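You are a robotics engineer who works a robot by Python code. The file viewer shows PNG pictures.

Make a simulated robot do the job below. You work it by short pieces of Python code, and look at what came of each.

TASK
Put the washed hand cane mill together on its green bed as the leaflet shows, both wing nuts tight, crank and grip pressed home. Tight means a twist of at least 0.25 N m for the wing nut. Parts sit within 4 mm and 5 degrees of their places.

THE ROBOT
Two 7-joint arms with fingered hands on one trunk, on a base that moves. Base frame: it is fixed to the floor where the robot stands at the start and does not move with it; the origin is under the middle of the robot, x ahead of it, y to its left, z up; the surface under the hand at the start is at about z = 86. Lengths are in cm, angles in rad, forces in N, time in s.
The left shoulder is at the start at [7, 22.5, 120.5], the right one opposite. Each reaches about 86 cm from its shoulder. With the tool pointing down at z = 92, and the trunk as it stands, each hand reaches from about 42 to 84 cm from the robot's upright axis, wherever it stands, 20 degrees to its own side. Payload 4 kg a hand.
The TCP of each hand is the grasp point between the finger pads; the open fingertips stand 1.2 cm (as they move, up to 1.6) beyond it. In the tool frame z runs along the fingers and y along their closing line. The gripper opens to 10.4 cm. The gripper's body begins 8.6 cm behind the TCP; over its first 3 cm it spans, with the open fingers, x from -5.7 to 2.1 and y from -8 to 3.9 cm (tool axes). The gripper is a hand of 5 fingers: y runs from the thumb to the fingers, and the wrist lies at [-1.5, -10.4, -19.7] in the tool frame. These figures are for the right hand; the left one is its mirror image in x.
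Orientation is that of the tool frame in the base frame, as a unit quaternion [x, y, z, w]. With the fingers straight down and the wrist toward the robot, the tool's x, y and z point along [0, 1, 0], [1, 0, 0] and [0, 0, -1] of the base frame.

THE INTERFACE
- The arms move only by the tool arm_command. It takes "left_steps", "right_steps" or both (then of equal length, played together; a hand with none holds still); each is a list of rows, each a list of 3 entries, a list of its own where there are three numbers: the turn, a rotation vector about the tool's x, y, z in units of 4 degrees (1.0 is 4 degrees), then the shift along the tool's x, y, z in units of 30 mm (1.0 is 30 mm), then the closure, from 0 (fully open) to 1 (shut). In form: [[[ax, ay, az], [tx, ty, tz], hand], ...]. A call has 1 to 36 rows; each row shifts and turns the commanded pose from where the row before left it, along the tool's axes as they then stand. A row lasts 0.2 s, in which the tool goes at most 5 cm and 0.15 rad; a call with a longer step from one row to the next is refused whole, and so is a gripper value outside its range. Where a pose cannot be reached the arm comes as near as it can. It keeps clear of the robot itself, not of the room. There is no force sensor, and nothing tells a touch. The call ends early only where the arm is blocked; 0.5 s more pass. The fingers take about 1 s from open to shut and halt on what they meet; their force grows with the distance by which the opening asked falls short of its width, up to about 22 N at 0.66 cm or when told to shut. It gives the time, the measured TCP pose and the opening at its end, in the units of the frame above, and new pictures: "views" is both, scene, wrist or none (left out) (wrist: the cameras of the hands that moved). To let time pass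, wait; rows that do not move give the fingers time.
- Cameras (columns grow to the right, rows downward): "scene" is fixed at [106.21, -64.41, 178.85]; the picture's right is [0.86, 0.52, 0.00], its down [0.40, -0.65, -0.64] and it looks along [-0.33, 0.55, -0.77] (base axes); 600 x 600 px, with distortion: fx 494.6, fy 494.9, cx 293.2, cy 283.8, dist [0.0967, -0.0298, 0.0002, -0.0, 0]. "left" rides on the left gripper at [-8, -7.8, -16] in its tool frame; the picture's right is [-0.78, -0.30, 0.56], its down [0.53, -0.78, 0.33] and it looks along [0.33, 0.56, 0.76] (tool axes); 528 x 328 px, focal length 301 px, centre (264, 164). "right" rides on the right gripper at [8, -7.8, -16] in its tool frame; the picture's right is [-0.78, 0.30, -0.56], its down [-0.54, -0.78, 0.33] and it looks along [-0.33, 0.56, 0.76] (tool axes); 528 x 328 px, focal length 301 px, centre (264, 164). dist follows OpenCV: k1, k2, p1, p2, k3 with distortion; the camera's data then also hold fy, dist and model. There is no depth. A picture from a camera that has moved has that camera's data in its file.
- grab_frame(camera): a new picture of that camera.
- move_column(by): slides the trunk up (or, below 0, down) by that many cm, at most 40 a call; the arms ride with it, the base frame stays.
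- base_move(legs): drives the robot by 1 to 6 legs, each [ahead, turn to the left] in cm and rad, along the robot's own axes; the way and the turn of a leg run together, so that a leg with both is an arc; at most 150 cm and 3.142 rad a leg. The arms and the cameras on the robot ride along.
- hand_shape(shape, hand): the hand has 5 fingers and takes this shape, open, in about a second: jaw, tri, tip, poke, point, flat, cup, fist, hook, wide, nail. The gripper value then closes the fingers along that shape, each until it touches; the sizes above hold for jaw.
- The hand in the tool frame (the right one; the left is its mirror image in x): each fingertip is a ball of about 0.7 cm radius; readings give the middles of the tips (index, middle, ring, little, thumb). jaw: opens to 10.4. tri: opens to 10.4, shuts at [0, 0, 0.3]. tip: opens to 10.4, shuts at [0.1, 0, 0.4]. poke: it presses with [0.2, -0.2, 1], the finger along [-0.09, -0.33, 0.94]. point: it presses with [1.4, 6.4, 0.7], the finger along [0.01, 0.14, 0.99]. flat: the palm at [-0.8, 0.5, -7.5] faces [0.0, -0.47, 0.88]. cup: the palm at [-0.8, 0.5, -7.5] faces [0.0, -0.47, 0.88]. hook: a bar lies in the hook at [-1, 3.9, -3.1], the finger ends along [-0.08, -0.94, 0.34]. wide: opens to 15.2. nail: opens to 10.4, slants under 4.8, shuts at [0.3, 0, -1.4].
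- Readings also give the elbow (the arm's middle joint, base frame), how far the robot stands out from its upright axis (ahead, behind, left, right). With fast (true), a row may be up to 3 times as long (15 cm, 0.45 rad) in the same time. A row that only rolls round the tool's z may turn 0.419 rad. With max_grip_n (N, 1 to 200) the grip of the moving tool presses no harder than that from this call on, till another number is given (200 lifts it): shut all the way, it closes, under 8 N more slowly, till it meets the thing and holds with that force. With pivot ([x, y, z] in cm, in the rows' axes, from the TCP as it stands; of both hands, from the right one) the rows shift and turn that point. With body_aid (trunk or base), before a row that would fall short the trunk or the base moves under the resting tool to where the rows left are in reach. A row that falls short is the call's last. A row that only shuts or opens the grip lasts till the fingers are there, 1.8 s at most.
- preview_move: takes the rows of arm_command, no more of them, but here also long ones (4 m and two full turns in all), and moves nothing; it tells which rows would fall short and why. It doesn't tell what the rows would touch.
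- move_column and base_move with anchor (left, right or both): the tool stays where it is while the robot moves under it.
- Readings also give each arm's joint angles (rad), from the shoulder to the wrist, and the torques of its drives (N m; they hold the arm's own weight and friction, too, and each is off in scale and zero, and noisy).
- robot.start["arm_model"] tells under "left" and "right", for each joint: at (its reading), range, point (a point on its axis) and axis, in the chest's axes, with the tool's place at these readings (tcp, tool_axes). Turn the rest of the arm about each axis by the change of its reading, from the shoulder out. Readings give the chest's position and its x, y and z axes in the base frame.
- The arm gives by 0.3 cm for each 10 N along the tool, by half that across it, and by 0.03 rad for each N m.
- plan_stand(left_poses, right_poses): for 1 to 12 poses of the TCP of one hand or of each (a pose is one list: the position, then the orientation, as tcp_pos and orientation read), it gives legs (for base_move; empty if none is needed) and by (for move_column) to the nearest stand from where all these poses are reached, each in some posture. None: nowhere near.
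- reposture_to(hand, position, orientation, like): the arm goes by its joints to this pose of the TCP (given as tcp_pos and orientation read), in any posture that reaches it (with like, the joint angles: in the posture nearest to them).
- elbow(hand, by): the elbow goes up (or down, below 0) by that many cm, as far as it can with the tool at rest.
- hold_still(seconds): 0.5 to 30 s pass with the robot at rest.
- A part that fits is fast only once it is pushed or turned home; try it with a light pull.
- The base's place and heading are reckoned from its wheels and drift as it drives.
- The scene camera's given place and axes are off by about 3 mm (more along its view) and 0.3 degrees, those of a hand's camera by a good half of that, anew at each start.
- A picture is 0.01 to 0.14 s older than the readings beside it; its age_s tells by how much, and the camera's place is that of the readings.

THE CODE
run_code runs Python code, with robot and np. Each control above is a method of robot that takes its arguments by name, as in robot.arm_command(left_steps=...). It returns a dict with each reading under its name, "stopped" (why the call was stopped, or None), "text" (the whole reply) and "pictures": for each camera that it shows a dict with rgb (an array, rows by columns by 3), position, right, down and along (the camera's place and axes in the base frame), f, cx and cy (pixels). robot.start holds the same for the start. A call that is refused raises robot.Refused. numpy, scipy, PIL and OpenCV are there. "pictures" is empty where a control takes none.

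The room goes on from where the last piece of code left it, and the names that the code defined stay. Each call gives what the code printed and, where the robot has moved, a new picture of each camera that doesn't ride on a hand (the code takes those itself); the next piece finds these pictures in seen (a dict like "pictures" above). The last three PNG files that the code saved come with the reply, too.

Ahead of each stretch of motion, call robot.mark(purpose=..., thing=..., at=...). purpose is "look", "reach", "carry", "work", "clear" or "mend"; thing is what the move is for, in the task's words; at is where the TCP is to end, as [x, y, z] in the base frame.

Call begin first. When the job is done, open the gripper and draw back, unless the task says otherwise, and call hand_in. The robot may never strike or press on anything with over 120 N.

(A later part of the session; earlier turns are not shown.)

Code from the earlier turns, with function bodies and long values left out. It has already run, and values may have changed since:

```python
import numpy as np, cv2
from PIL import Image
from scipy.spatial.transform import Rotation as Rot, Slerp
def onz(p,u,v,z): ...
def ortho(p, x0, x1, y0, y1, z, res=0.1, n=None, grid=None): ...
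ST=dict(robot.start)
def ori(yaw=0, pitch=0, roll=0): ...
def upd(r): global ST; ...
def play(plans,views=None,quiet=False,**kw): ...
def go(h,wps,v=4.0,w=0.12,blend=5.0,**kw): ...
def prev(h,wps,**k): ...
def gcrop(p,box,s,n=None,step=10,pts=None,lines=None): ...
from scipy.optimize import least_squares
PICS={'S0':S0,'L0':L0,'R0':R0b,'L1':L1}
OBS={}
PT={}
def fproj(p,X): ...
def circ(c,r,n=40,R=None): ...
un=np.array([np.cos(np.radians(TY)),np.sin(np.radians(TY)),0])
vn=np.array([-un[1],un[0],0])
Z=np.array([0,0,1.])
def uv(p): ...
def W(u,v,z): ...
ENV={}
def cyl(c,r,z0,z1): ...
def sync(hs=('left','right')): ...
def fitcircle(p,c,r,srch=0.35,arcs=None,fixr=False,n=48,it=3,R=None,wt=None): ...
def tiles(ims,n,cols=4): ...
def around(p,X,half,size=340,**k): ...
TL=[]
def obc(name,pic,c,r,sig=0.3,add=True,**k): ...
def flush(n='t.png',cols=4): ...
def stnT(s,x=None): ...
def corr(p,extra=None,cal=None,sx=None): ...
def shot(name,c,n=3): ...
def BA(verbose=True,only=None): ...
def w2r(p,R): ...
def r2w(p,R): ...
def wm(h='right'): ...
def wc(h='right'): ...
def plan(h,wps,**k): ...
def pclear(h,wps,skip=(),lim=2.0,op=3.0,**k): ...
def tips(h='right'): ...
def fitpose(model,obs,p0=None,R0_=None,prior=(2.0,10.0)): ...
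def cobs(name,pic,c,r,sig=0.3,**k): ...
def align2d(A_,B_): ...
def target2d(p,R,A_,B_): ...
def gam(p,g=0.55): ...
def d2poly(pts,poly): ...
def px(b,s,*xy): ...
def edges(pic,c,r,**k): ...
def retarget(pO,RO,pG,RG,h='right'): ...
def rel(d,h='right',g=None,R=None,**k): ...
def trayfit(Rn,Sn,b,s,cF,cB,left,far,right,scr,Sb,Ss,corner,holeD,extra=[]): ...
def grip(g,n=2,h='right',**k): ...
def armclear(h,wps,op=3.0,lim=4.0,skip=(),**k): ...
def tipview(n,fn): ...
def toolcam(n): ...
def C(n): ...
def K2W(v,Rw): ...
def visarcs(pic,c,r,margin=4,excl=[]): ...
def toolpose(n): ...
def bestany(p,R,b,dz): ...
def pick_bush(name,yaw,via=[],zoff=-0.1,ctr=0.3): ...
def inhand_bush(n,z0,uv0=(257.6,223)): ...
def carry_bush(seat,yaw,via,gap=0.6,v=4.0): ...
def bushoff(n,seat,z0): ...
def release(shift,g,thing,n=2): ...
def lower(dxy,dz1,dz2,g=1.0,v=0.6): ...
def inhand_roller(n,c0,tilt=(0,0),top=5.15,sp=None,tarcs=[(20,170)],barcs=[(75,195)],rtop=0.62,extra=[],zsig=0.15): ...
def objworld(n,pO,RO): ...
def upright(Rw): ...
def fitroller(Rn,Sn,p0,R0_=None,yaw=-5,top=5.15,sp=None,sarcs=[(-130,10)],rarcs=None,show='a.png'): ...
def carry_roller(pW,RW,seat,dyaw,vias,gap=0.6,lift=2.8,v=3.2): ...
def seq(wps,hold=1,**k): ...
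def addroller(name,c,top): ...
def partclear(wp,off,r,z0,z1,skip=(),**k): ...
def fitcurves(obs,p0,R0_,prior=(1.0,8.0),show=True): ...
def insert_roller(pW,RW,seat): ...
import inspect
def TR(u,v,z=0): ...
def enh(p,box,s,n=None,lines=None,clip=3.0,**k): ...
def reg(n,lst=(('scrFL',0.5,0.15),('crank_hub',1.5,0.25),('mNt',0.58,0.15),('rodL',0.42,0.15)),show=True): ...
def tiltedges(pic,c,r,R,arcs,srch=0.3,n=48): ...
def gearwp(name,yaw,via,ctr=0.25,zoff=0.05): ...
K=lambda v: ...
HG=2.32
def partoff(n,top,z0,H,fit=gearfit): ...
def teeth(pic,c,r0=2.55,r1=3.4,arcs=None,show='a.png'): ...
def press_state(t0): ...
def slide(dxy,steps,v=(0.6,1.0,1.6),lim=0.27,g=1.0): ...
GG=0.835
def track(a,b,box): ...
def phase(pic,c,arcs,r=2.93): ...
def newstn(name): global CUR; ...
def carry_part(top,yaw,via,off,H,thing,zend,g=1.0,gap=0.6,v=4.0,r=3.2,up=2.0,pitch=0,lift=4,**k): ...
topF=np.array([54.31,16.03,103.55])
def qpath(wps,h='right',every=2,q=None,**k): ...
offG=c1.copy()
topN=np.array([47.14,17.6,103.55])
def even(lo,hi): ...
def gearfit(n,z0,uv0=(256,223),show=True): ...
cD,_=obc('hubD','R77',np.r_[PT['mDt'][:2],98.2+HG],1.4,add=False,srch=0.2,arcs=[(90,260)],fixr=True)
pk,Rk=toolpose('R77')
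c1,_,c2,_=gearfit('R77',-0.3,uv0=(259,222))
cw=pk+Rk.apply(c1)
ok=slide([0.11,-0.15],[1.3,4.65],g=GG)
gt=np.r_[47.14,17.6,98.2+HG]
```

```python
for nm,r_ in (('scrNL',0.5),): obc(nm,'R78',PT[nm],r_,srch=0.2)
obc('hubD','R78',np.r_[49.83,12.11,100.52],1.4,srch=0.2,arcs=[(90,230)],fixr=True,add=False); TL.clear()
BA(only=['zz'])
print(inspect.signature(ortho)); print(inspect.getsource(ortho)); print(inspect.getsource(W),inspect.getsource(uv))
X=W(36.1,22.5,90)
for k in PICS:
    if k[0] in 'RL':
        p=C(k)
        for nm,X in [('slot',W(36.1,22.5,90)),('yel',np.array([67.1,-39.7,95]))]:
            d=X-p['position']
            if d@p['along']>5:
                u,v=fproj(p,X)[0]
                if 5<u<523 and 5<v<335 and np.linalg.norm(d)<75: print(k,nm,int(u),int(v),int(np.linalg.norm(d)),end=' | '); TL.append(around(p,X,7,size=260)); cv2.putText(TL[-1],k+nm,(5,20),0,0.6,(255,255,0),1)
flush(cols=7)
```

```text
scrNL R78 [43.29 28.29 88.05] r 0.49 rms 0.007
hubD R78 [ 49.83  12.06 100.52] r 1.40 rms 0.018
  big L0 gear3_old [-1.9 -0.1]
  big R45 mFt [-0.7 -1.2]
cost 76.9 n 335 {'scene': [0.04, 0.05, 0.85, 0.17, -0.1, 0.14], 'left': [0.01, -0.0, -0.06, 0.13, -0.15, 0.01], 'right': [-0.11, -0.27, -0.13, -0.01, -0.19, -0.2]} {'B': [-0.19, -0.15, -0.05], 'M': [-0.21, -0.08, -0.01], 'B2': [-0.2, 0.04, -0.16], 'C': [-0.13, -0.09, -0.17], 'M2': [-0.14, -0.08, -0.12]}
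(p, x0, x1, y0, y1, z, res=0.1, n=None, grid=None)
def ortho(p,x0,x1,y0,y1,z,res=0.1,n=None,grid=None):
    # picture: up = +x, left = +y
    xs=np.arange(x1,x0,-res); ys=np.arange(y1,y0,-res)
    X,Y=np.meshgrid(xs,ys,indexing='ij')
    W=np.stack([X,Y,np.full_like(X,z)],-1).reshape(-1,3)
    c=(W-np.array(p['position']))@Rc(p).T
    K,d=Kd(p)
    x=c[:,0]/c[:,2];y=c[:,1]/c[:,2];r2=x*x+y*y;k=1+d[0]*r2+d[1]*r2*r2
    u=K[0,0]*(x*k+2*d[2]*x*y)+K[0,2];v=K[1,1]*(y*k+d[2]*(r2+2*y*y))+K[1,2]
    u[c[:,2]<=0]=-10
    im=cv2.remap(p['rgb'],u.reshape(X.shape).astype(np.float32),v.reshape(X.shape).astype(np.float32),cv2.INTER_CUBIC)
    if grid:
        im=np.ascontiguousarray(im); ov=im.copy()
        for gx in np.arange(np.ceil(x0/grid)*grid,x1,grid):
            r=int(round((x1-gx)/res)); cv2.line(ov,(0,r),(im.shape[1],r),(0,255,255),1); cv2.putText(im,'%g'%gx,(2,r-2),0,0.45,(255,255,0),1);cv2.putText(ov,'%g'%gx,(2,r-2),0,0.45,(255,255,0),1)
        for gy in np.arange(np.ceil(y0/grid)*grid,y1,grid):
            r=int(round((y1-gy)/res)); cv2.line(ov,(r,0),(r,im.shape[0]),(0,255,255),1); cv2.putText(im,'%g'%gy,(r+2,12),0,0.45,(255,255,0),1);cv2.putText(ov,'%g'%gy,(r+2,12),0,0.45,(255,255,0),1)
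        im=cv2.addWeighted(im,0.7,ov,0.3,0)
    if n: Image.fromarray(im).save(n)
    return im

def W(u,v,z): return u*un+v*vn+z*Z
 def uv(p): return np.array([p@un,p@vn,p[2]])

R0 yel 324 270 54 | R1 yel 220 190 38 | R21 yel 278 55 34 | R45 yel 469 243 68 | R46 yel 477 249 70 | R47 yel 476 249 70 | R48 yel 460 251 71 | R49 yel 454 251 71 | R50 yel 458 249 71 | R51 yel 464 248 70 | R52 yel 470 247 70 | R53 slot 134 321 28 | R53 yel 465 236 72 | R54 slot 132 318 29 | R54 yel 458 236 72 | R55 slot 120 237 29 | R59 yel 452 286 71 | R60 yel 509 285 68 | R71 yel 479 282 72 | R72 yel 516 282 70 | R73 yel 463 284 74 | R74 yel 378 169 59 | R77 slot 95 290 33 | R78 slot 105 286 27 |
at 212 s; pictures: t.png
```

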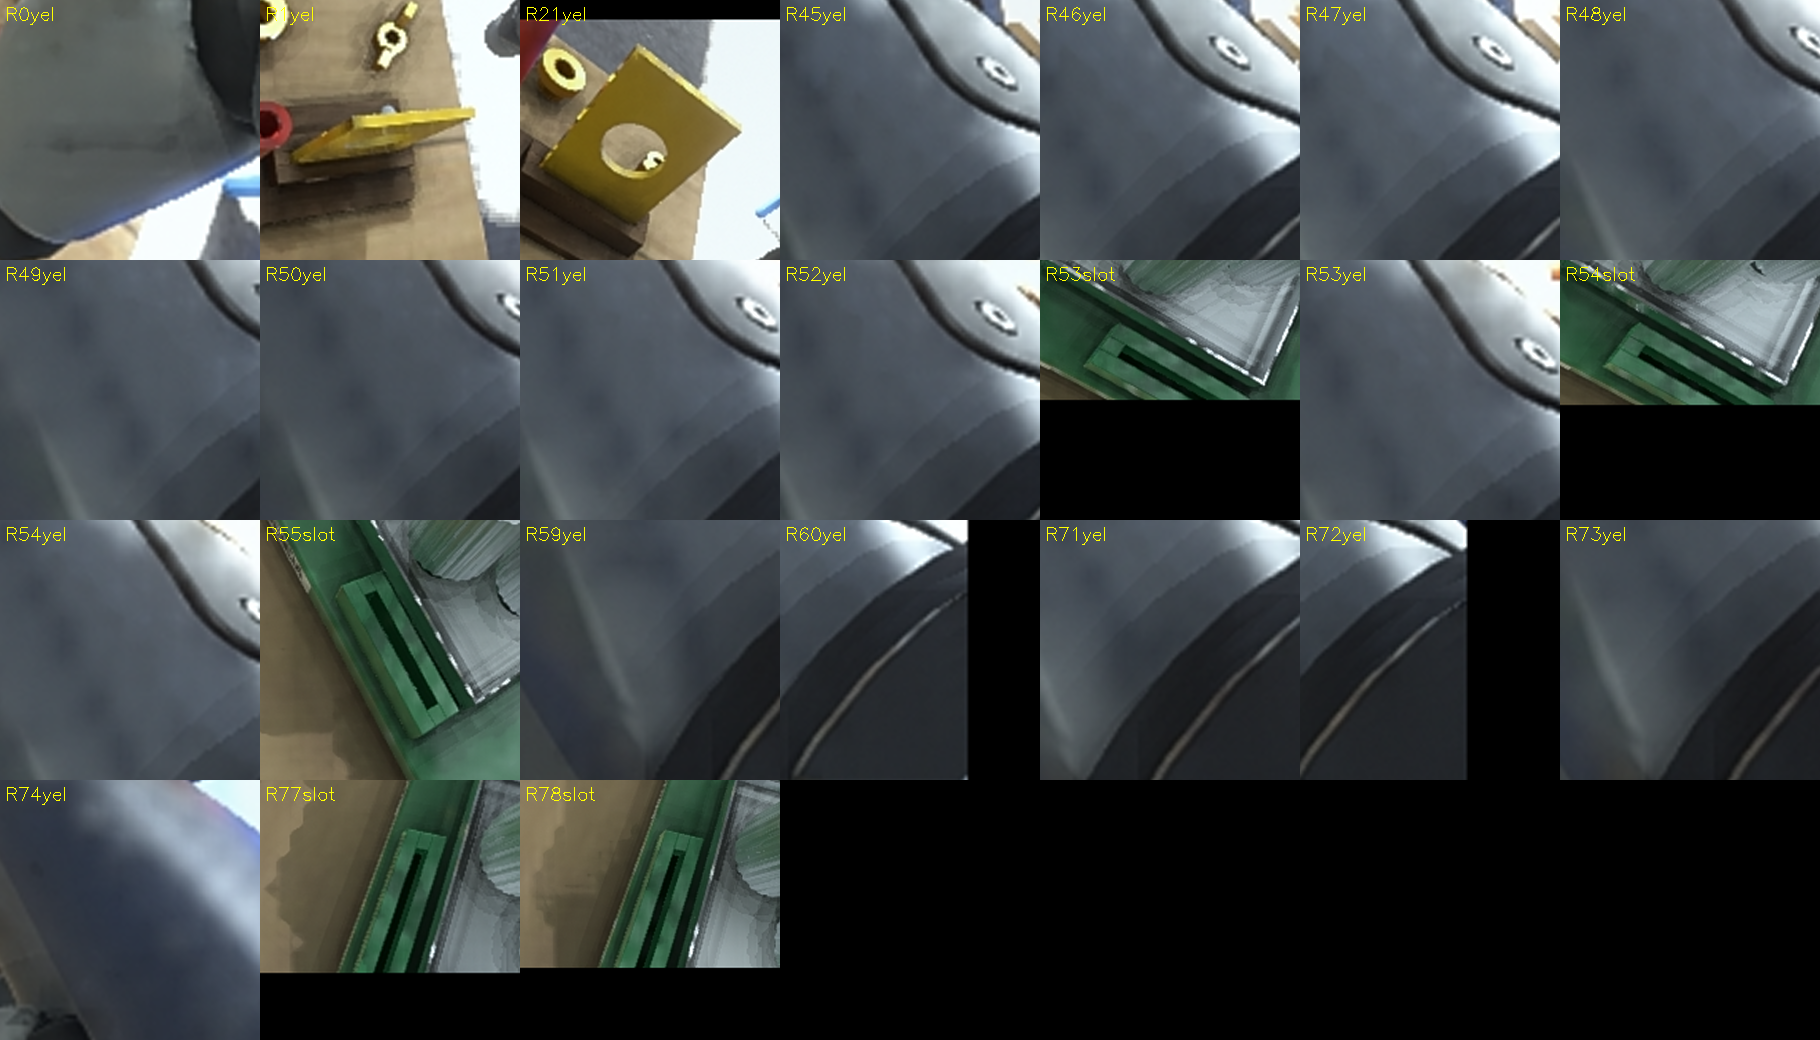

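```python
def orthoT(p,u0,u1,v0,v1,z,res=0.02,grid=1.0,gm=0.6):
    us=np.arange(u1,u0,-res); vs=np.arange(v1,v0,-res); U,V=np.meshgrid(us,vs,indexing='ij')
    X=U[...,None]*un+V[...,None]*vn+z*Z; q=gam(p,gm); m=fproj(p,X.reshape(-1,3)).reshape(*U.shape,2).astype(np.float32)
    im=np.ascontiguousarray(cv2.remap(q['rgb'],m[...,0],m[...,1],cv2.INTER_CUBIC))
    for g_ in np.arange(np.ceil(u0/grid)*grid,u1,grid):
        r=int(round((u1-g_)/res)); im[min(r,len(im)-1),::5]=(255,0,255); cv2.putText(im,'%g'%g_,(2,r-2),0,0.4,(255,255,0),1)
    for g_ in np.arange(np.ceil(v0/grid)*grid,v1,grid):
        r=int(round((v1-g_)/res)); im[::5,min(r,im.shape[1]-1)]=(255,0,255); cv2.putText(im,'%g'%g_,(r+2,12),0,0.4,(255,255,0),1)
    return im
Image.fromarray(np.vstack([orthoT(C(n),34,38.2,16.5,28.5,90.0,res=0.0125) for n in ('R55','R78','R53','S78')])).save('a.png')
for n,box in (('R21',(225,5,330,115)),('R1',(180,160,280,220))): print(n,[k for k in OBS if n in OBS[k]])
Image.fromarray(np.hstack([gcrop(gam(C('R21'),0.7),(225,5,335,115),7,pts=np.array([PT['yelL'],PT['yelR']])),gcrop(gam(C('R1'),0.7),(175,135,285,245),7,pts=np.array([PT['yelL'],PT['yelR']]))])).save('b.png')
Image.fromarray(around(gam(C('S78'),0.7),np.array([67.1,-39.7,93]),9,size=800,pts=np.array([PT['yelL'],PT['yelR']]))).save('c.png')
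```

```text
R21 ['bush4', 'bush2', 'bush3', 'rackscr', 'tpR']
R1 ['sp1t', 'bush5', 'bush4', 'sp2t', 'bush3', 'nut1', 'rackscr', 'yelL', 'yelR', 'tblFR']
at 212 s; pictures: a.png, b.png, c.png
```

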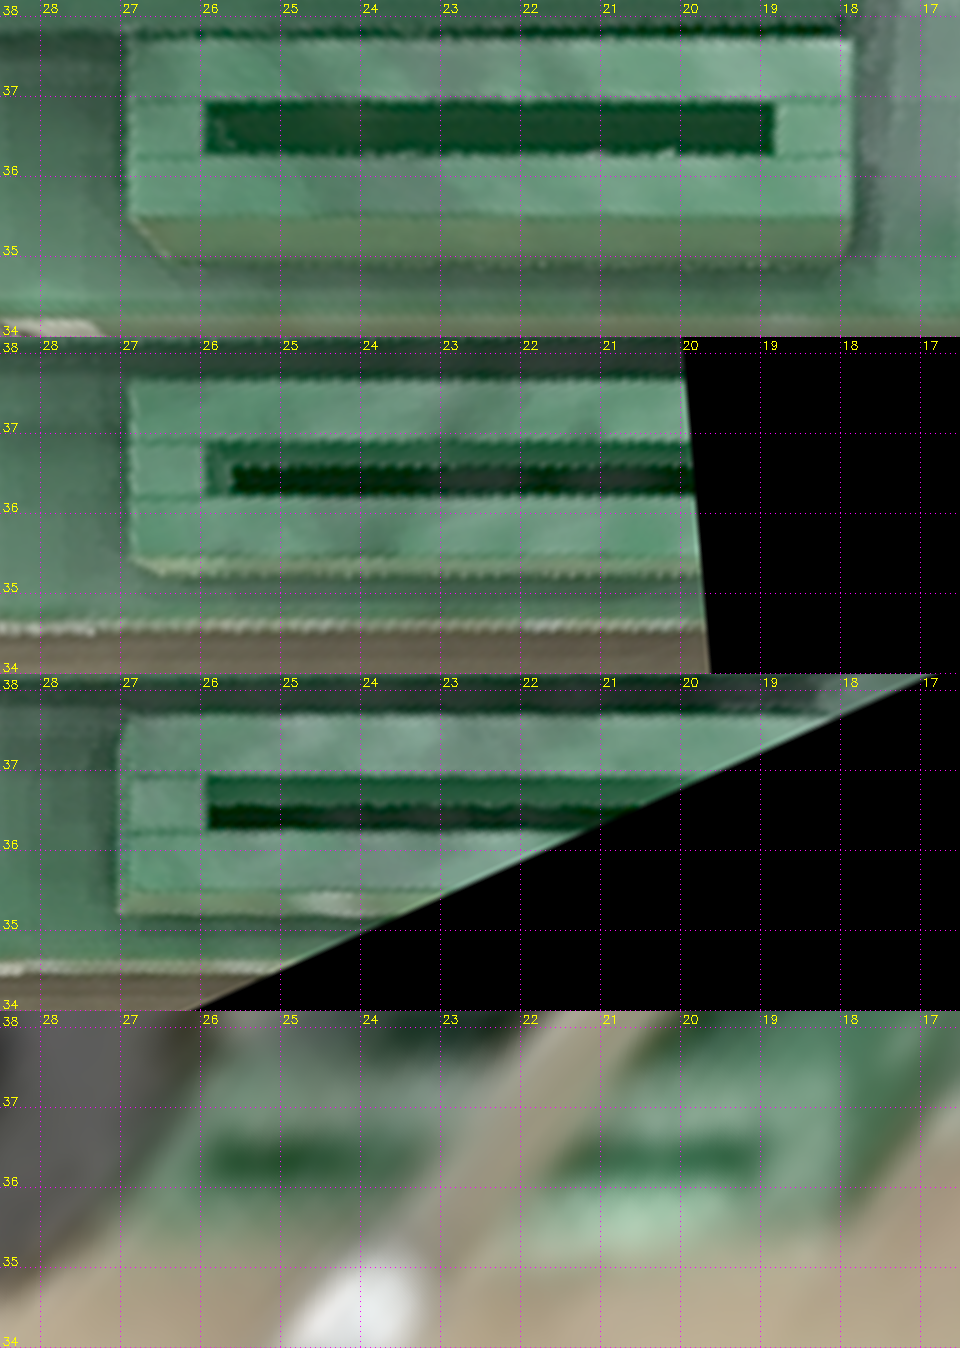

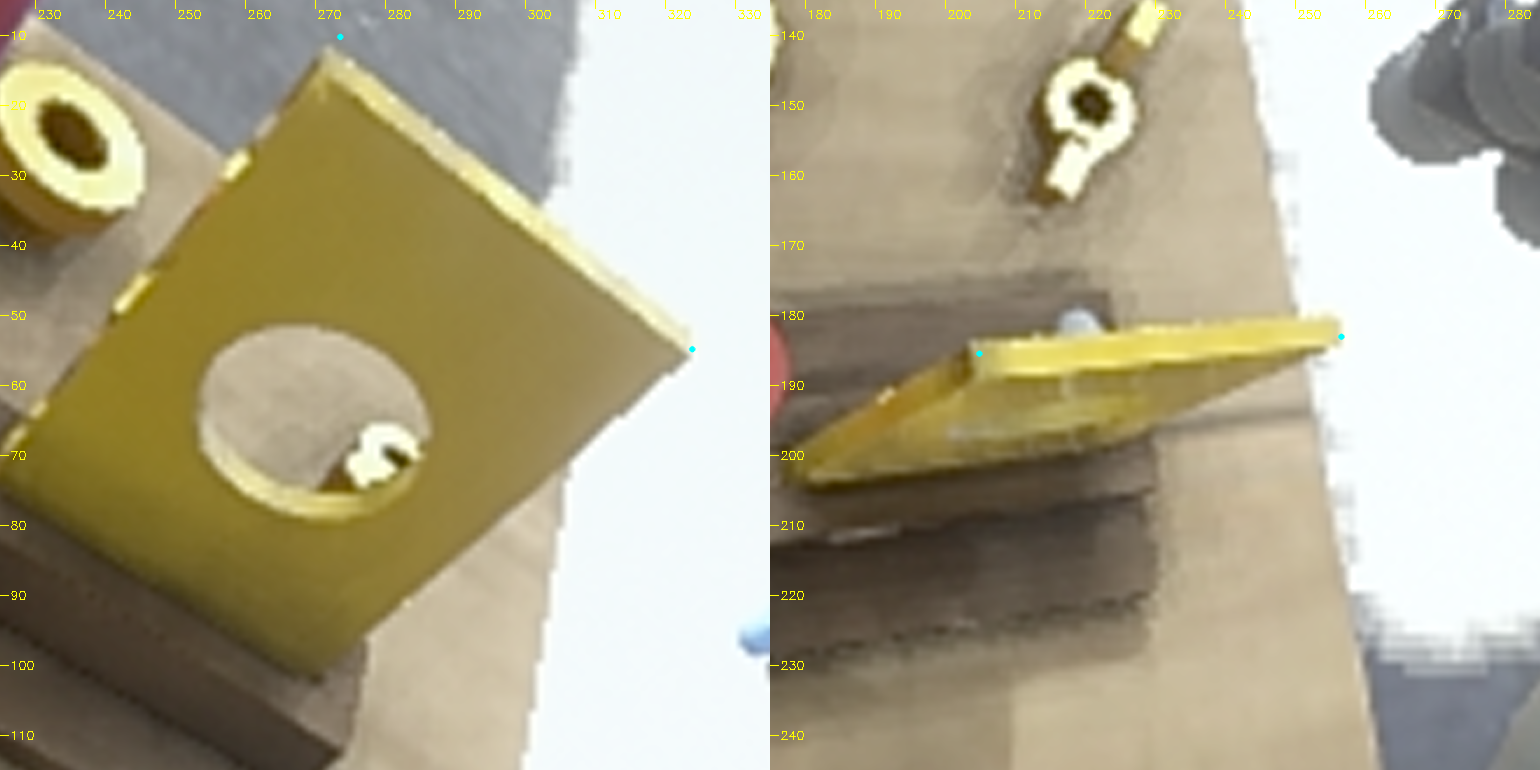

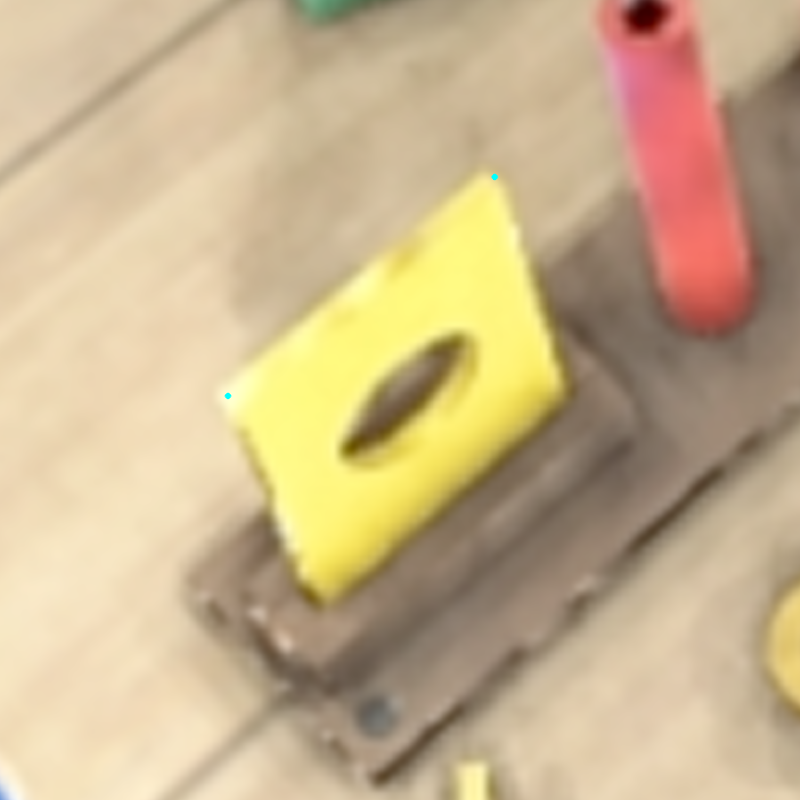

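```python
def fitplate(obs,x0):
    # x: top centre(3), rotvec deg(3), w, t ; obs: (pic, (sx along thickness, sy along width, dz), (u,v), sigma)
    def pose(x): return x[:3],Rot.from_rotvec(np.radians(x[3:6]))*Rot.from_euler('z',-12.2,degrees=True)
    def f(x):
        p,R=pose(x); out=[]
        for n,m,q,s in obs:
            P=lambda mm:p+R.apply([mm[0]*x[7]/2,mm[1]*x[6]/2,mm[2]])
            if np.ndim(m)==1: out.append((fproj(C(n),P(m))[0]-q)/s)
            else: out.append(d2poly(np.atleast_2d(np.array(q,float)),fproj(C(n),np.array([P(k) for k in m])))/s)
        return np.concatenate(out+[x[3:6]/2,[(x[7]-0.55)/0.1]])
    r=least_squares(f,x0,loss='soft_l1',f_scale=2); print(r.x.round(2),np.abs(r.fun).max().round(1)); return r.x,pose(r.x)
sp=lambda X,Y:(X/800*2*hp+u0-hp,Y/800*2*hp+v0-hp)
obsY=[('R21',(-1,1,0),(270.8,14.5),0.6),('R21',(1,1,0),(272.0,11.7),0.8),('R21',(-1,-1,0),(323.5,56.5),0.7),
      ('R21',[(-1,-1,0),(-1,-1,-12)],[(269.5,100.5),(295,79.5)],0.6),('R21',[(-1,1,0),(-1,1,-12)],[(226,70.5),(243,48.5)],0.8),
      ('R1',(-1,1,0),(203.6,188.7),0.5),('R1',(1,1,0),(203.6,183.7),0.5),('R1',(-1,-1,0),(256.5,184),0.6),('R1',(1,-1,0),(256,180),0.6),
      ('R1',[(-1,1,0),(-1,1,-12)],[(179.5,204)],0.6),('R1',[(-1,-1,0),(-1,-1,-12)],[(228.5,198.3)],0.7)]
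xY,(pY,RY)=fitplate(obsY,np.array([67.1,-39.7,98.4,0,0,0,6.9,0.55]))
def platelines(p,R,w,t,H):
    c=lambda a,b,z:p+R.apply([a*t/2,b*w/2,z])
    return [np.array([c(a,1,0),c(a,-1,0),c(a,-1,-H),c(a,1,-H),c(a,1,0)]) for a in (1,-1)]
Ls=platelines(pY,RY,xY[6],xY[7],11)
Image.fromarray(np.hstack([gcrop(gam(C('R21'),0.7),(205,5,335,125),6,lines=Ls),gcrop(gam(C('R1'),0.7),(160,135,290,255),6,lines=Ls)])).save('b.png')
Image.fromarray(around(gam(C('S78'),0.7),np.array([67.1,-39.7,93]),9,size=800,lines=Ls)).save('c.png')
pc,Rc_=wc()
for pit in (-6,0,6):
    for yaw in (-12.2,):
        R=ori(yaw,pit); X=W(36.57,22.39,101.5)
        print(pit,end=' '); prev('right',[(pc+[0,0,9],Rc_,1),(np.array([48,-2,108]),ori(0),1),(X+[0,-8,3],R,1),(X,R,1),(X-[0,0,3.5],R,1)])
```

```text
[ 67.22 -39.69  98.34   0.96   1.41  -0.33   6.9    0.55] 2.1
-6 21 every row is in reach
0 21 right hand would fall short: row 16, 17, 18, 19 (row 16: the arm would meet the robot's body; short by 1.0 cm and 0.017 rad; another posture of the arm reaches the last pose; with body_aid the robot looks for a place from which the rows are in reach)
right fingertips at the last pose, as now bent (base frame): [[42.4, 14.7, 97.7], [42.2, 13.0, 97.8], [39.5, 11.9, 104.7], [39.1, 10.8, 105.1], [39.0, 14.7, 97.9]]
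6 21 right hand would fall short: row 16, 17, 18, 19, 20, 21 (row 16: the arm would meet the robot's body; short by 3.2 cm and 0.052 rad; another posture of the arm reaches the last pose; with body_aid the robot looks for a place from which the rows are in reach)
right fingertips at the last pose, as now bent (base frame): [[42.5, 14.7, 97.9], [42.2, 13.0, 98.0], [38.8, 12.1, 104.6], [38.4, 10.9, 105.0], [39.0, 14.7, 97.8]]
at 212 s; pictures: scene, b.png, c.png
```

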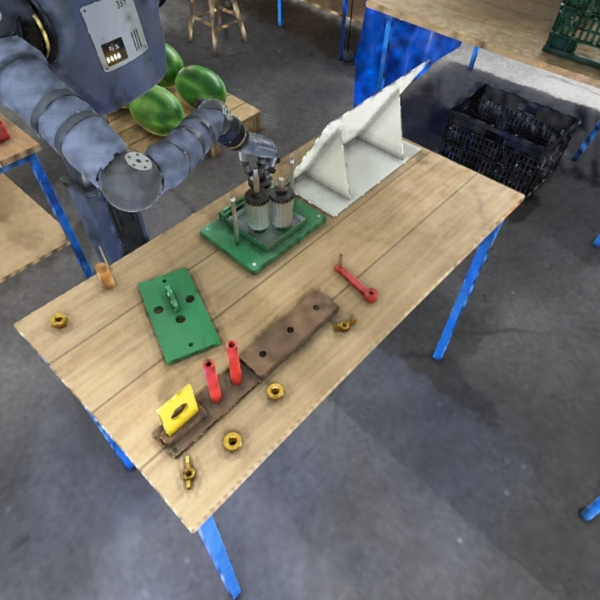

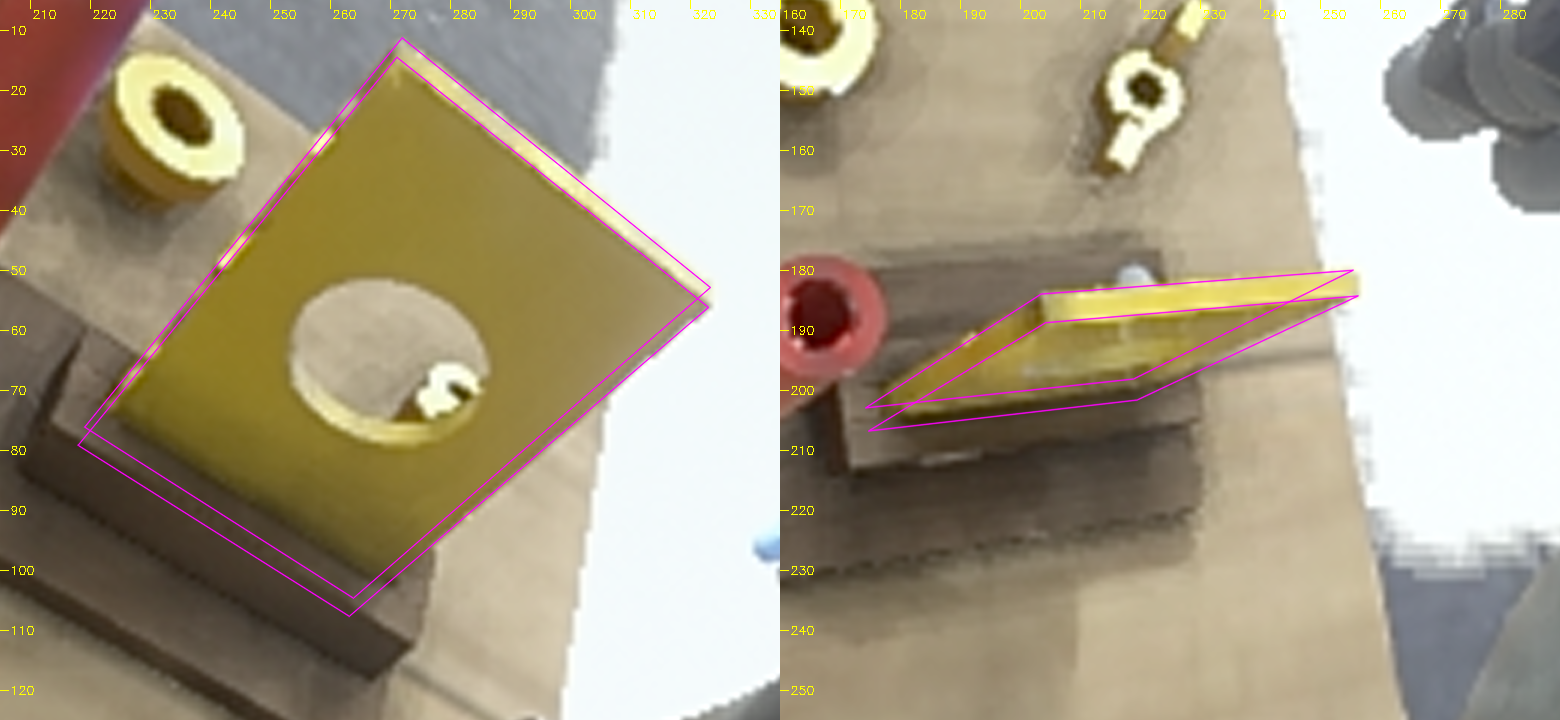

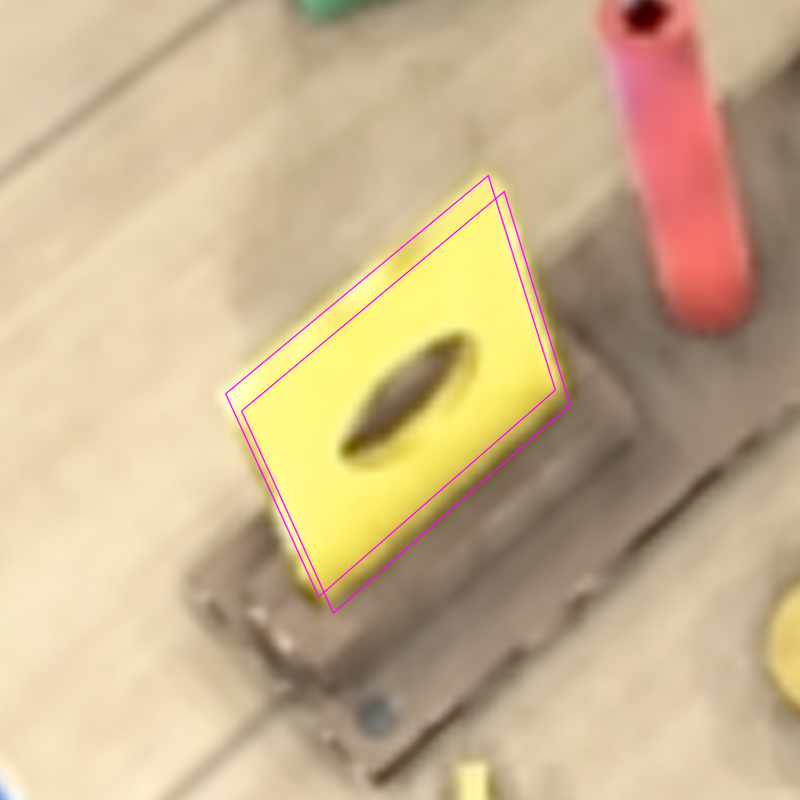

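```python
pc,Rc_=wc()
for dz in (5.3,):
  for pit in (-3,0,3,6):
    R=ori(-12.2,pit); X=W(36.57,22.39,101.6-dz)
    print(dz,pit,end=' '); prev('right',[(pc+[0,0,9],Rc_,1),(np.array([50,-6,108-dz]),ori(0),1),(X+[2,-8,1],R,1),(X,R,1),(X-[0,0,3.5],R,1)])
for nm,X,yaws in (('rodL',np.array([52.37,24.35,116.5]),(0,30,60)),('rodR',np.array([48.1,4.75,116.5]),(-30,0,30,60))):
    for yaw in yaws:
        print(nm,yaw,end=' '); prev('right',[(pc+[0,0,9],Rc_,1),(X-[0,0,5.3],ori(yaw),1),(X-[0,0,5.3+16],ori(yaw),1)])
print(ST['trunk travel left (down, up)'])
```

```text
5.3 -3 22 every row is in reach
5.3 0 22 every row is in reach
5.3 3 22 every row is in reach
5.3 6 22 every row is in reach
rodL 0 19 every row is in reach
rodL 30 15 every row is in reach
rodL 60 12 every row is in reach
rodR -30 23 every row is in reach
rodR 0 19 every row is in reach
rodR 30 15 every row is in reach
rodR 60 13 every row is in reach
[-88.5, 5.5]
at 212 s; pictures: scene
```

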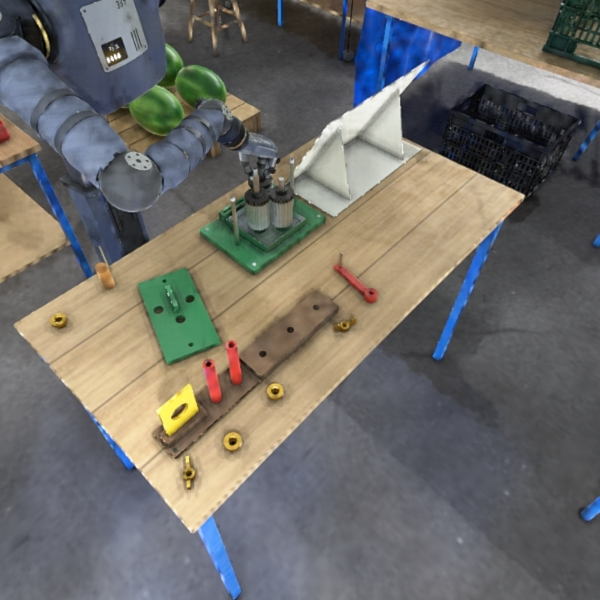

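```python
for nm,c_ in (('mN',topN),('mF',topF),('mD',PT['mDt'])): ENV[nm]=np.concatenate([ENV[nm],cyl(c_,3.1,98.2,99.45),cyl(c_,1.4,99.45,100.55)])
release([0.0,0.0,0.15],0.64,'gear',n=2); print(ST['right_fingertips'])
assert ST['right_grip_width']>3.0
r=robot.move_column(by=5.2); upd(r); sync(); print(r['stopped'],wm()[0],ST['chest position'],ST['clock'])
shot('R79','right'); shot('S79','scene')
Image.fromarray(gcrop(gam(C('R79'),0.6),(0,130,380,328),3.2,step=20)).save('a.png')
pc,Rc_=wc(); Rg=ori(-12.5,4); tY=pY+RY.apply([0,0,-1.4])
wp=[(pc+[0,0,4],Rc_,0.66,3.0),(np.array([54,2,111]),ori(35),0.68),(np.array([62,-28,107]),ori(-5,3),0.7),(tY+[0,0,5.5],Rg,0.7),(tY,Rg,0.72,1.6)]
armclear('right',wp,op=3.3,blend=3,skip=('yel',)); prev('right',wp,blend=3)
```

```text
t=213.1 right tcp [ 47.25  17.47 100.92] err [-0.02 -0.08  0.01] rot err [ 0.   0.  -0.4] w 3.39
[[0.78, 2.32, 0.37], [-0.82, 2.51, 0.32], [-2.48, -0.61, -6.35], [-3.66, -0.67, -6.87], [0.04, -2.33, 0.3]]
None [ 47.03224639  17.48761565 106.13      ] [13.23, 4.5, 143.85] 214.3
clearance {'mN': (3.2, 'thumb', [47.0, 17.0, 107.0]), 'mD': (2.6, 'fing', [50.0, 11.0, 110.0]), 'sp2': (3.8, 'fing', [65.0, -35.0, 104.0])} | joint margin 0.26 end q [ 1.05  1.14 -1.77  1.5   0.36 -0.51  1.48] elbow [ 33. -47. 136.]
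23 every row is in reach
at 214 s; pictures: scene, a.png
```

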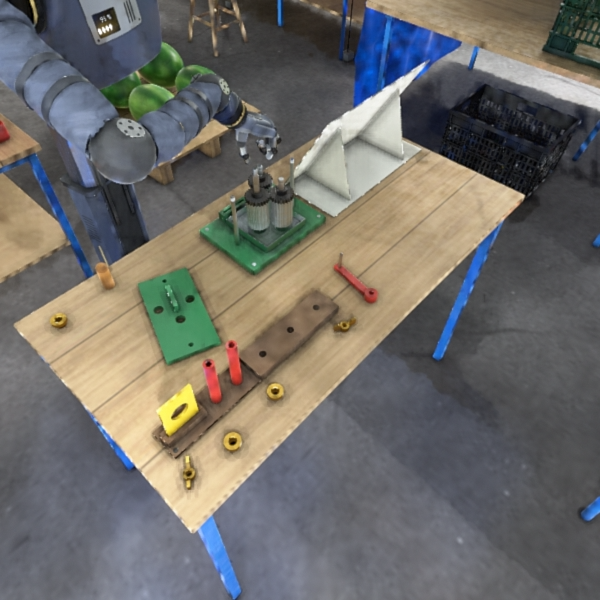

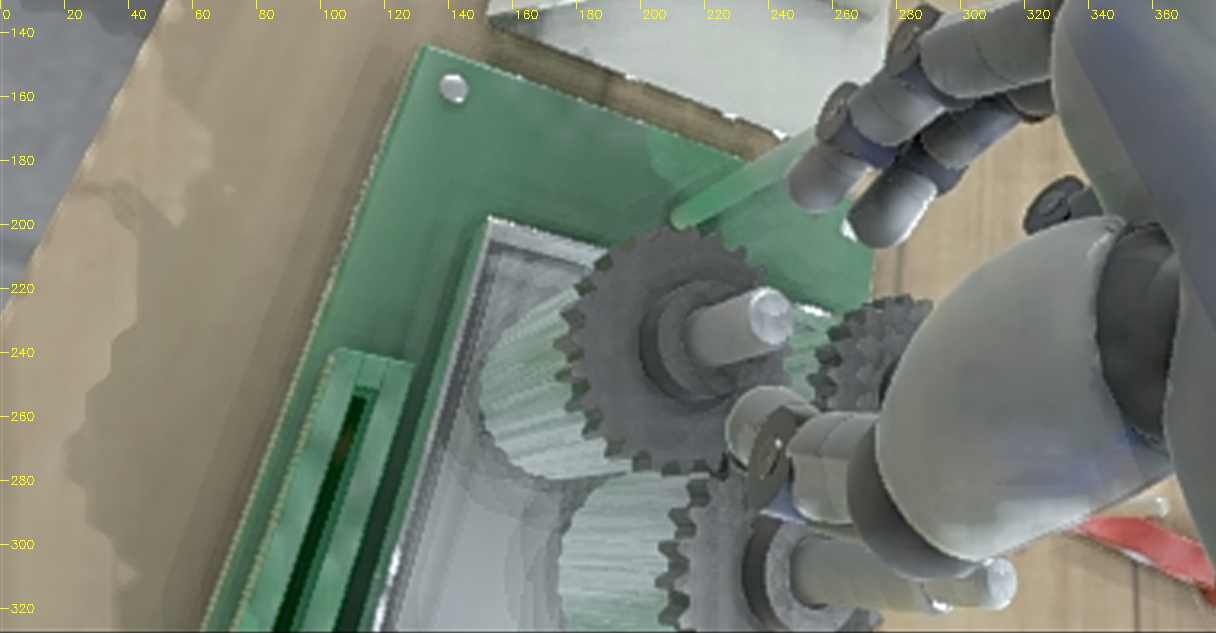

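```python
obc('scrNL','R79',PT['scrNL'],0.5,srch=0.2); obc('mDt','R79',PT['mDt'],0.38,srch=0.15); obc('mNt2','R79',topN,0.58,srch=0.15,add=False); TL.clear(); BA(only=['zz'])
print(obc('hubN','R79',np.r_[topN[:2],100.52],1.4,srch=0.2,arcs=[(90,260)],fixr=True,add=False)); TL.clear()
robot.mark(purpose='reach',thing='yellow plate',at=[float(x) for x in tY])
go('right',wp,blend=3); print(ST['right_fingertips'],ST['right_joint angles'])
shot('R80','right'); shot('S80','scene')
Image.fromarray(gcrop(gam(C('R80'),0.7),(0,0,528,328),2.4,step=20,lines=Ls,pts=np.array([PT[k] for k in ['bush4','bush5','sp2t','nut1']]))).save('a.png')
```

```text
scrNL R79 [43.32 28.33 88.05] r 0.49 rms 0.015
mDt R79 [ 49.9   12.1  107.03] r 0.38 rms 0.010
mNt2 R79 [ 47.14  17.58 103.55] r 0.59 rms 0.010
  big L0 gear3_old [-1.9 -0.1]
  big R45 mFt [-0.7 -1.2]
cost 77.1 n 339 {'scene': [0.05, 0.06, 0.85, 0.16, -0.1, 0.14], 'left': [0.01, -0.0, -0.06, 0.14, -0.15, 0.01], 'right': [-0.12, -0.27, -0.13, -0.01, -0.2, -0.2]} {'B': [-0.19, -0.15, -0.05], 'M': [-0.21, -0.08, -0.0], 'B2': [-0.2, 0.04, -0.16], 'C': [-0.12, -0.09, -0.17], 'M2': [-0.15, -0.08, -0.12]}
hubN R79 [ 47.13  17.6  100.52] r 1.40 rms 0.010
(array([ 47.1312496 ,  17.59730227, 100.52      ]), 1.4)
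t=219.3 right tcp [ 67.75 -39.54  97.12] err [ 0.32 -0.07  0.18] rot err [-0.1  0.1  0.3] w 3.16
[[0.94, 2.22, 0.42], [-0.9, 2.22, 0.38], [-2.48, -0.69, -5.67], [-3.59, -0.78, -6.19], [-0.08, -2.22, 0.32]] [1.023, 1.133, -1.737, 1.485, 0.374, -0.503, 1.447]
at 219 s; pictures: scene, a.png
```

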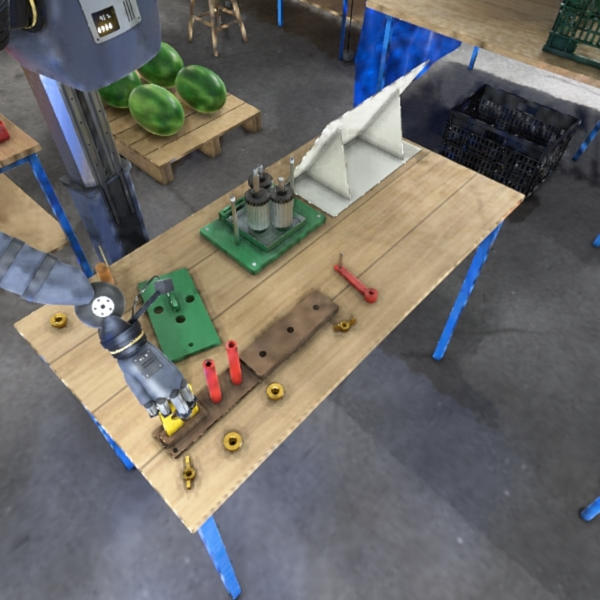

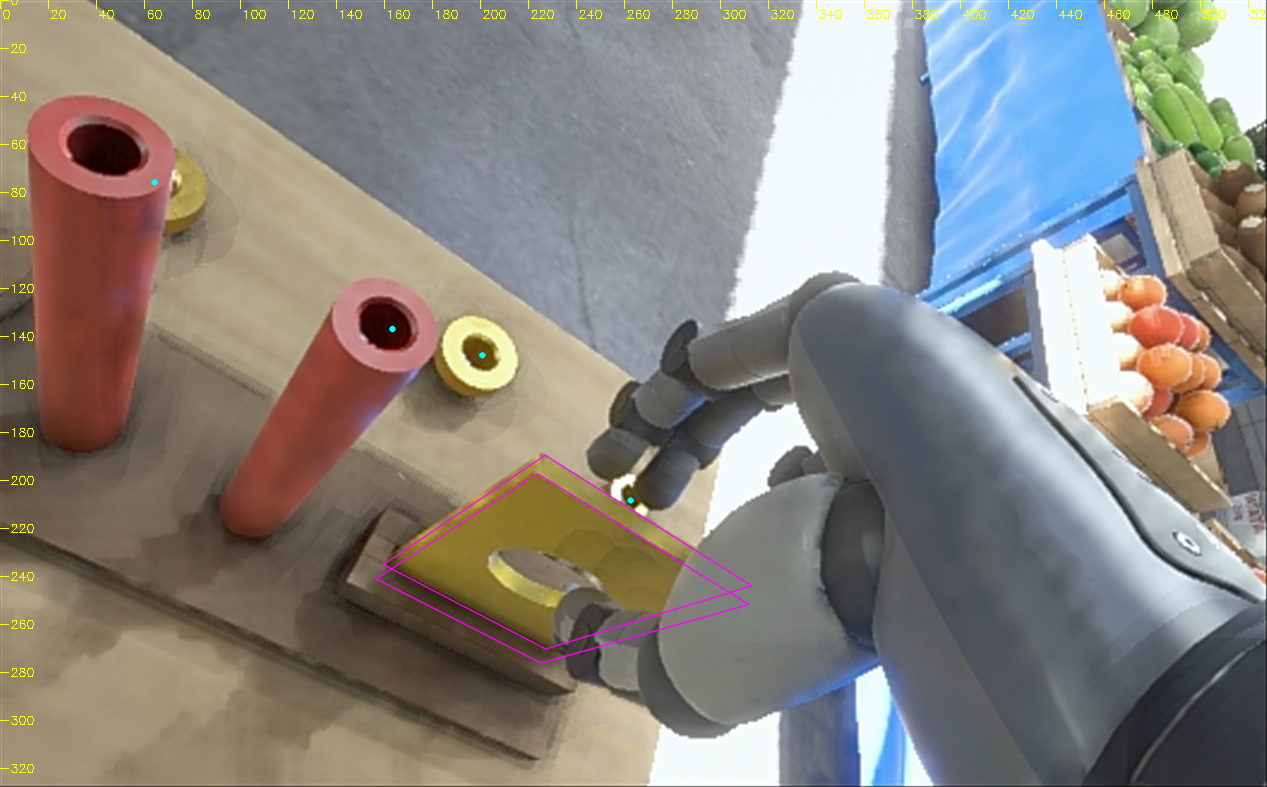

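```python
obc('bush4','R80',PT['bush4'],1.65,srch=0.3)
obc('sp2t','R80',onz(C('R80'),160.5,135.5,PT['sp2t'][2]),1.05,srch=0.15)
obc('sp1t','R80',onz(C('R80'),43,60.5,PT['sp1t'][2]),1.05,srch=0.15)
flush(); BA(only=['sp','bush4','yel']); print(toolpose('R80')[0],wm()[0],wc()[0])
Image.fromarray(gcrop(gam(C('R80'),0.7),(150,175,300,275),8,lines=None)).save('a.png')
```

```text
bush4 R80 [ 77.24 -37.62  88.01] r 1.66 rms 0.008
sp2t R80 [ 68.91 -31.79  99.94] r 1.05 rms 0.004
sp1t R80 [ 70.05 -26.43  99.95] r 1.04 rms 0.004
  big L0 gear3_old [-1.9 -0.1]
  big R45 mFt [-0.7 -1.2]
cost 78.2 n 345 {'scene': [0.05, 0.05, 0.87, 0.17, -0.1, 0.16], 'left': [0.03, -0.01, -0.06, 0.14, -0.14, 0.02], 'right': [-0.1, -0.27, -0.12, -0.02, -0.17, -0.21]} {'B': [-0.19, -0.16, -0.05], 'M': [-0.21, -0.1, -0.0], 'B2': [-0.2, 0.02, -0.15], 'C': [-0.13, -0.11, -0.17], 'M2': [-0.17, -0.08, -0.17]}
  sp1t [ 70.01 -26.53  99.93] 4
  bush4 [ 77.15 -37.7   88.02] 4
  sp2t [ 68.85 -31.89  99.94] 3
  yelL [ 68.   -36.32  98.7 ] 2
  yelR [ 66.33 -43.03  98.4 ] 2
[ 67.43841843 -39.67313945  97.08800075] [ 67.45018564 -39.78702531  97.12      ] [ 67.12977255 -39.71596854  96.94033474]
at 219 s; pictures: t.png, a.png
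```

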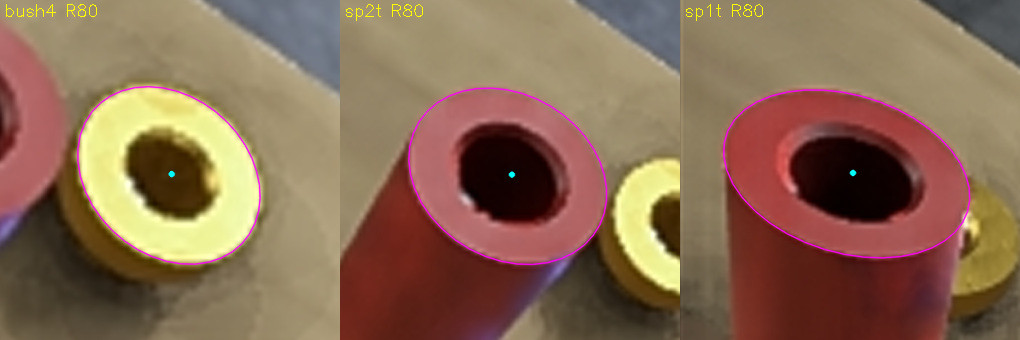

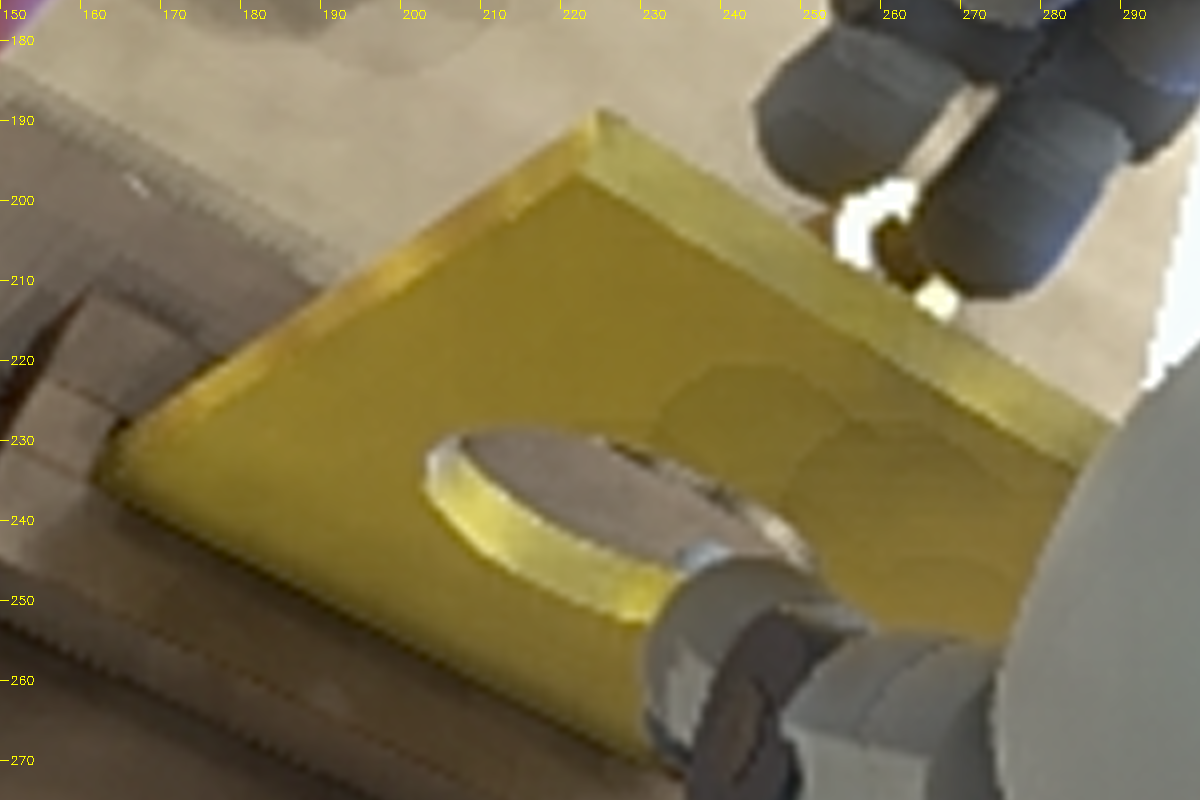

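```python
obsY2=obsY+[('R80',(-1,1,0),(222.3,196.7),0.4),('R80',(1,1,0),(225.2,188.3),0.4),('R80',[(-1,1,0),(-1,-1,0)],[(250,213.5),(282,232.5)],0.4),('R80',[(1,1,0),(1,-1,0)],[(252,204.7),(288,226.5)],0.4),
   ('R80',[(1,1,0),(1,1,-12)],[(166,228),(190,211.5)],0.5),('R80',[(-1,1,0),(-1,1,-12)],[(200,210.5),(175,226.5)],0.6)]
xY,(pY,RY)=fitplate(obsY2,xY)
pk,Rk=toolpose('R80'); print('plate top in K',Rk.inv().apply(pY-pk).round(2),(Rk.inv()*RY).as_rotvec(degrees=True).round(1))
pc,Rc_=wc(); c=w2r(pc+[-0.17,0.04,-0.1],Rc_)
play({'right':[(c[0],c[1],g) for g in (0.78,0.86)]},quiet=True); grip(1.0,1,max_grip_n=8); print(ST['right_fingertips'])
shot('R81','right')
Image.fromarray(gcrop(gam(C('R81'),0.7),(150,175,300,275),8,lines=platelines(pY,RY,xY[6],xY[7],11))).save('a.png')
```

```text
[ 67.21 -39.69  98.35   1.09   0.92   0.41   6.93   0.58] 2.0
plate top in K [-0.13 -0.06  1.27] [0.8 5.1 0.4]
t=221.3 right tcp [ 67.72 -39.53  96.93] err [ 0.46 -0.1   0.09] rot err [-0.1  0.1  0.3] w 1.13
[[0.78, 1.15, 0.31], [-0.73, 1.03, 0.3], [-2.54, -0.75, -6.4], [-3.58, -0.68, -6.88], [0.07, -0.66, 0.14]]
at 221 s; pictures: scene, a.png
```

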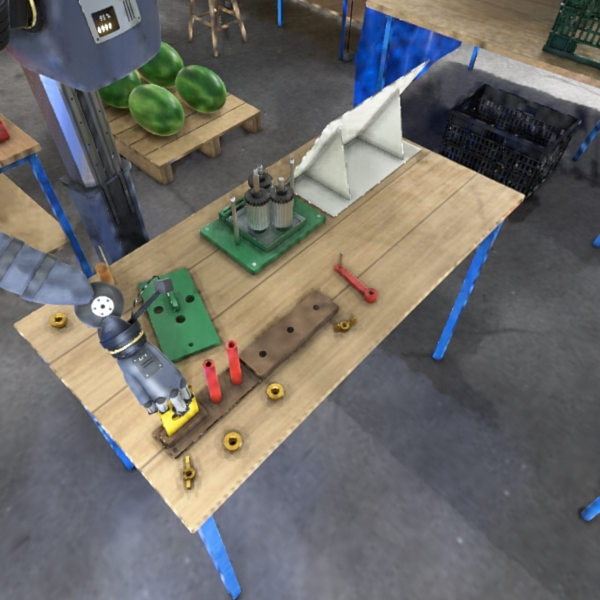

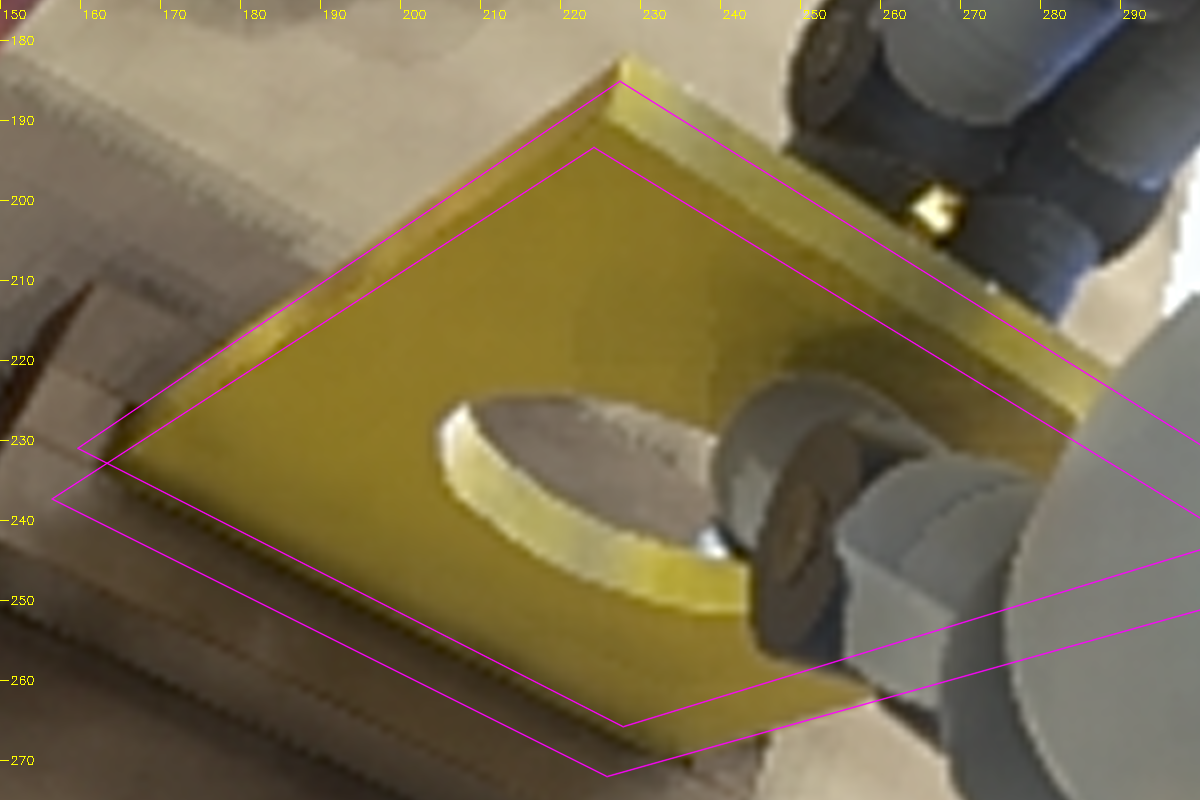

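```python
robot.mark(purpose='carry',thing='yellow plate',at=[40.5,14.15,98.1])
rel([0.1,0,4.0],v=1.2); print(ST['right_fingertips'],ST['right_joint torques'])
shot('R82','right'); shot('S82','scene')
Ls=platelines(pY+[0,0,4],RY,xY[6],xY[7],11.6)
Image.fromarray(gcrop(gam(C('R82'),0.7),(140,170,300,290),8,lines=None)).save('a.png')
Image.fromarray(around(gam(C('S82'),0.7),np.array([67.1,-39.7,96]),9,size=800,lines=Ls)).save('b.png')
```

```text
t=222.6 right tcp [ 67.71 -39.51 100.97] err [ 0.35 -0.08  0.13] rot err [-0.1  0.1  0.4] w 1.13
[[0.8, 0.99, 0.31], [-0.92, 0.91, 0.33], [-2.43, -0.33, -6.57], [-3.7, -0.48, -6.97], [0.08, -0.75, 0.07]] [11.49, 6.67, 6.59, -0.11, -0.32, 0.31, 0.0]
at 223 s; pictures: scene, a.png, b.png
```

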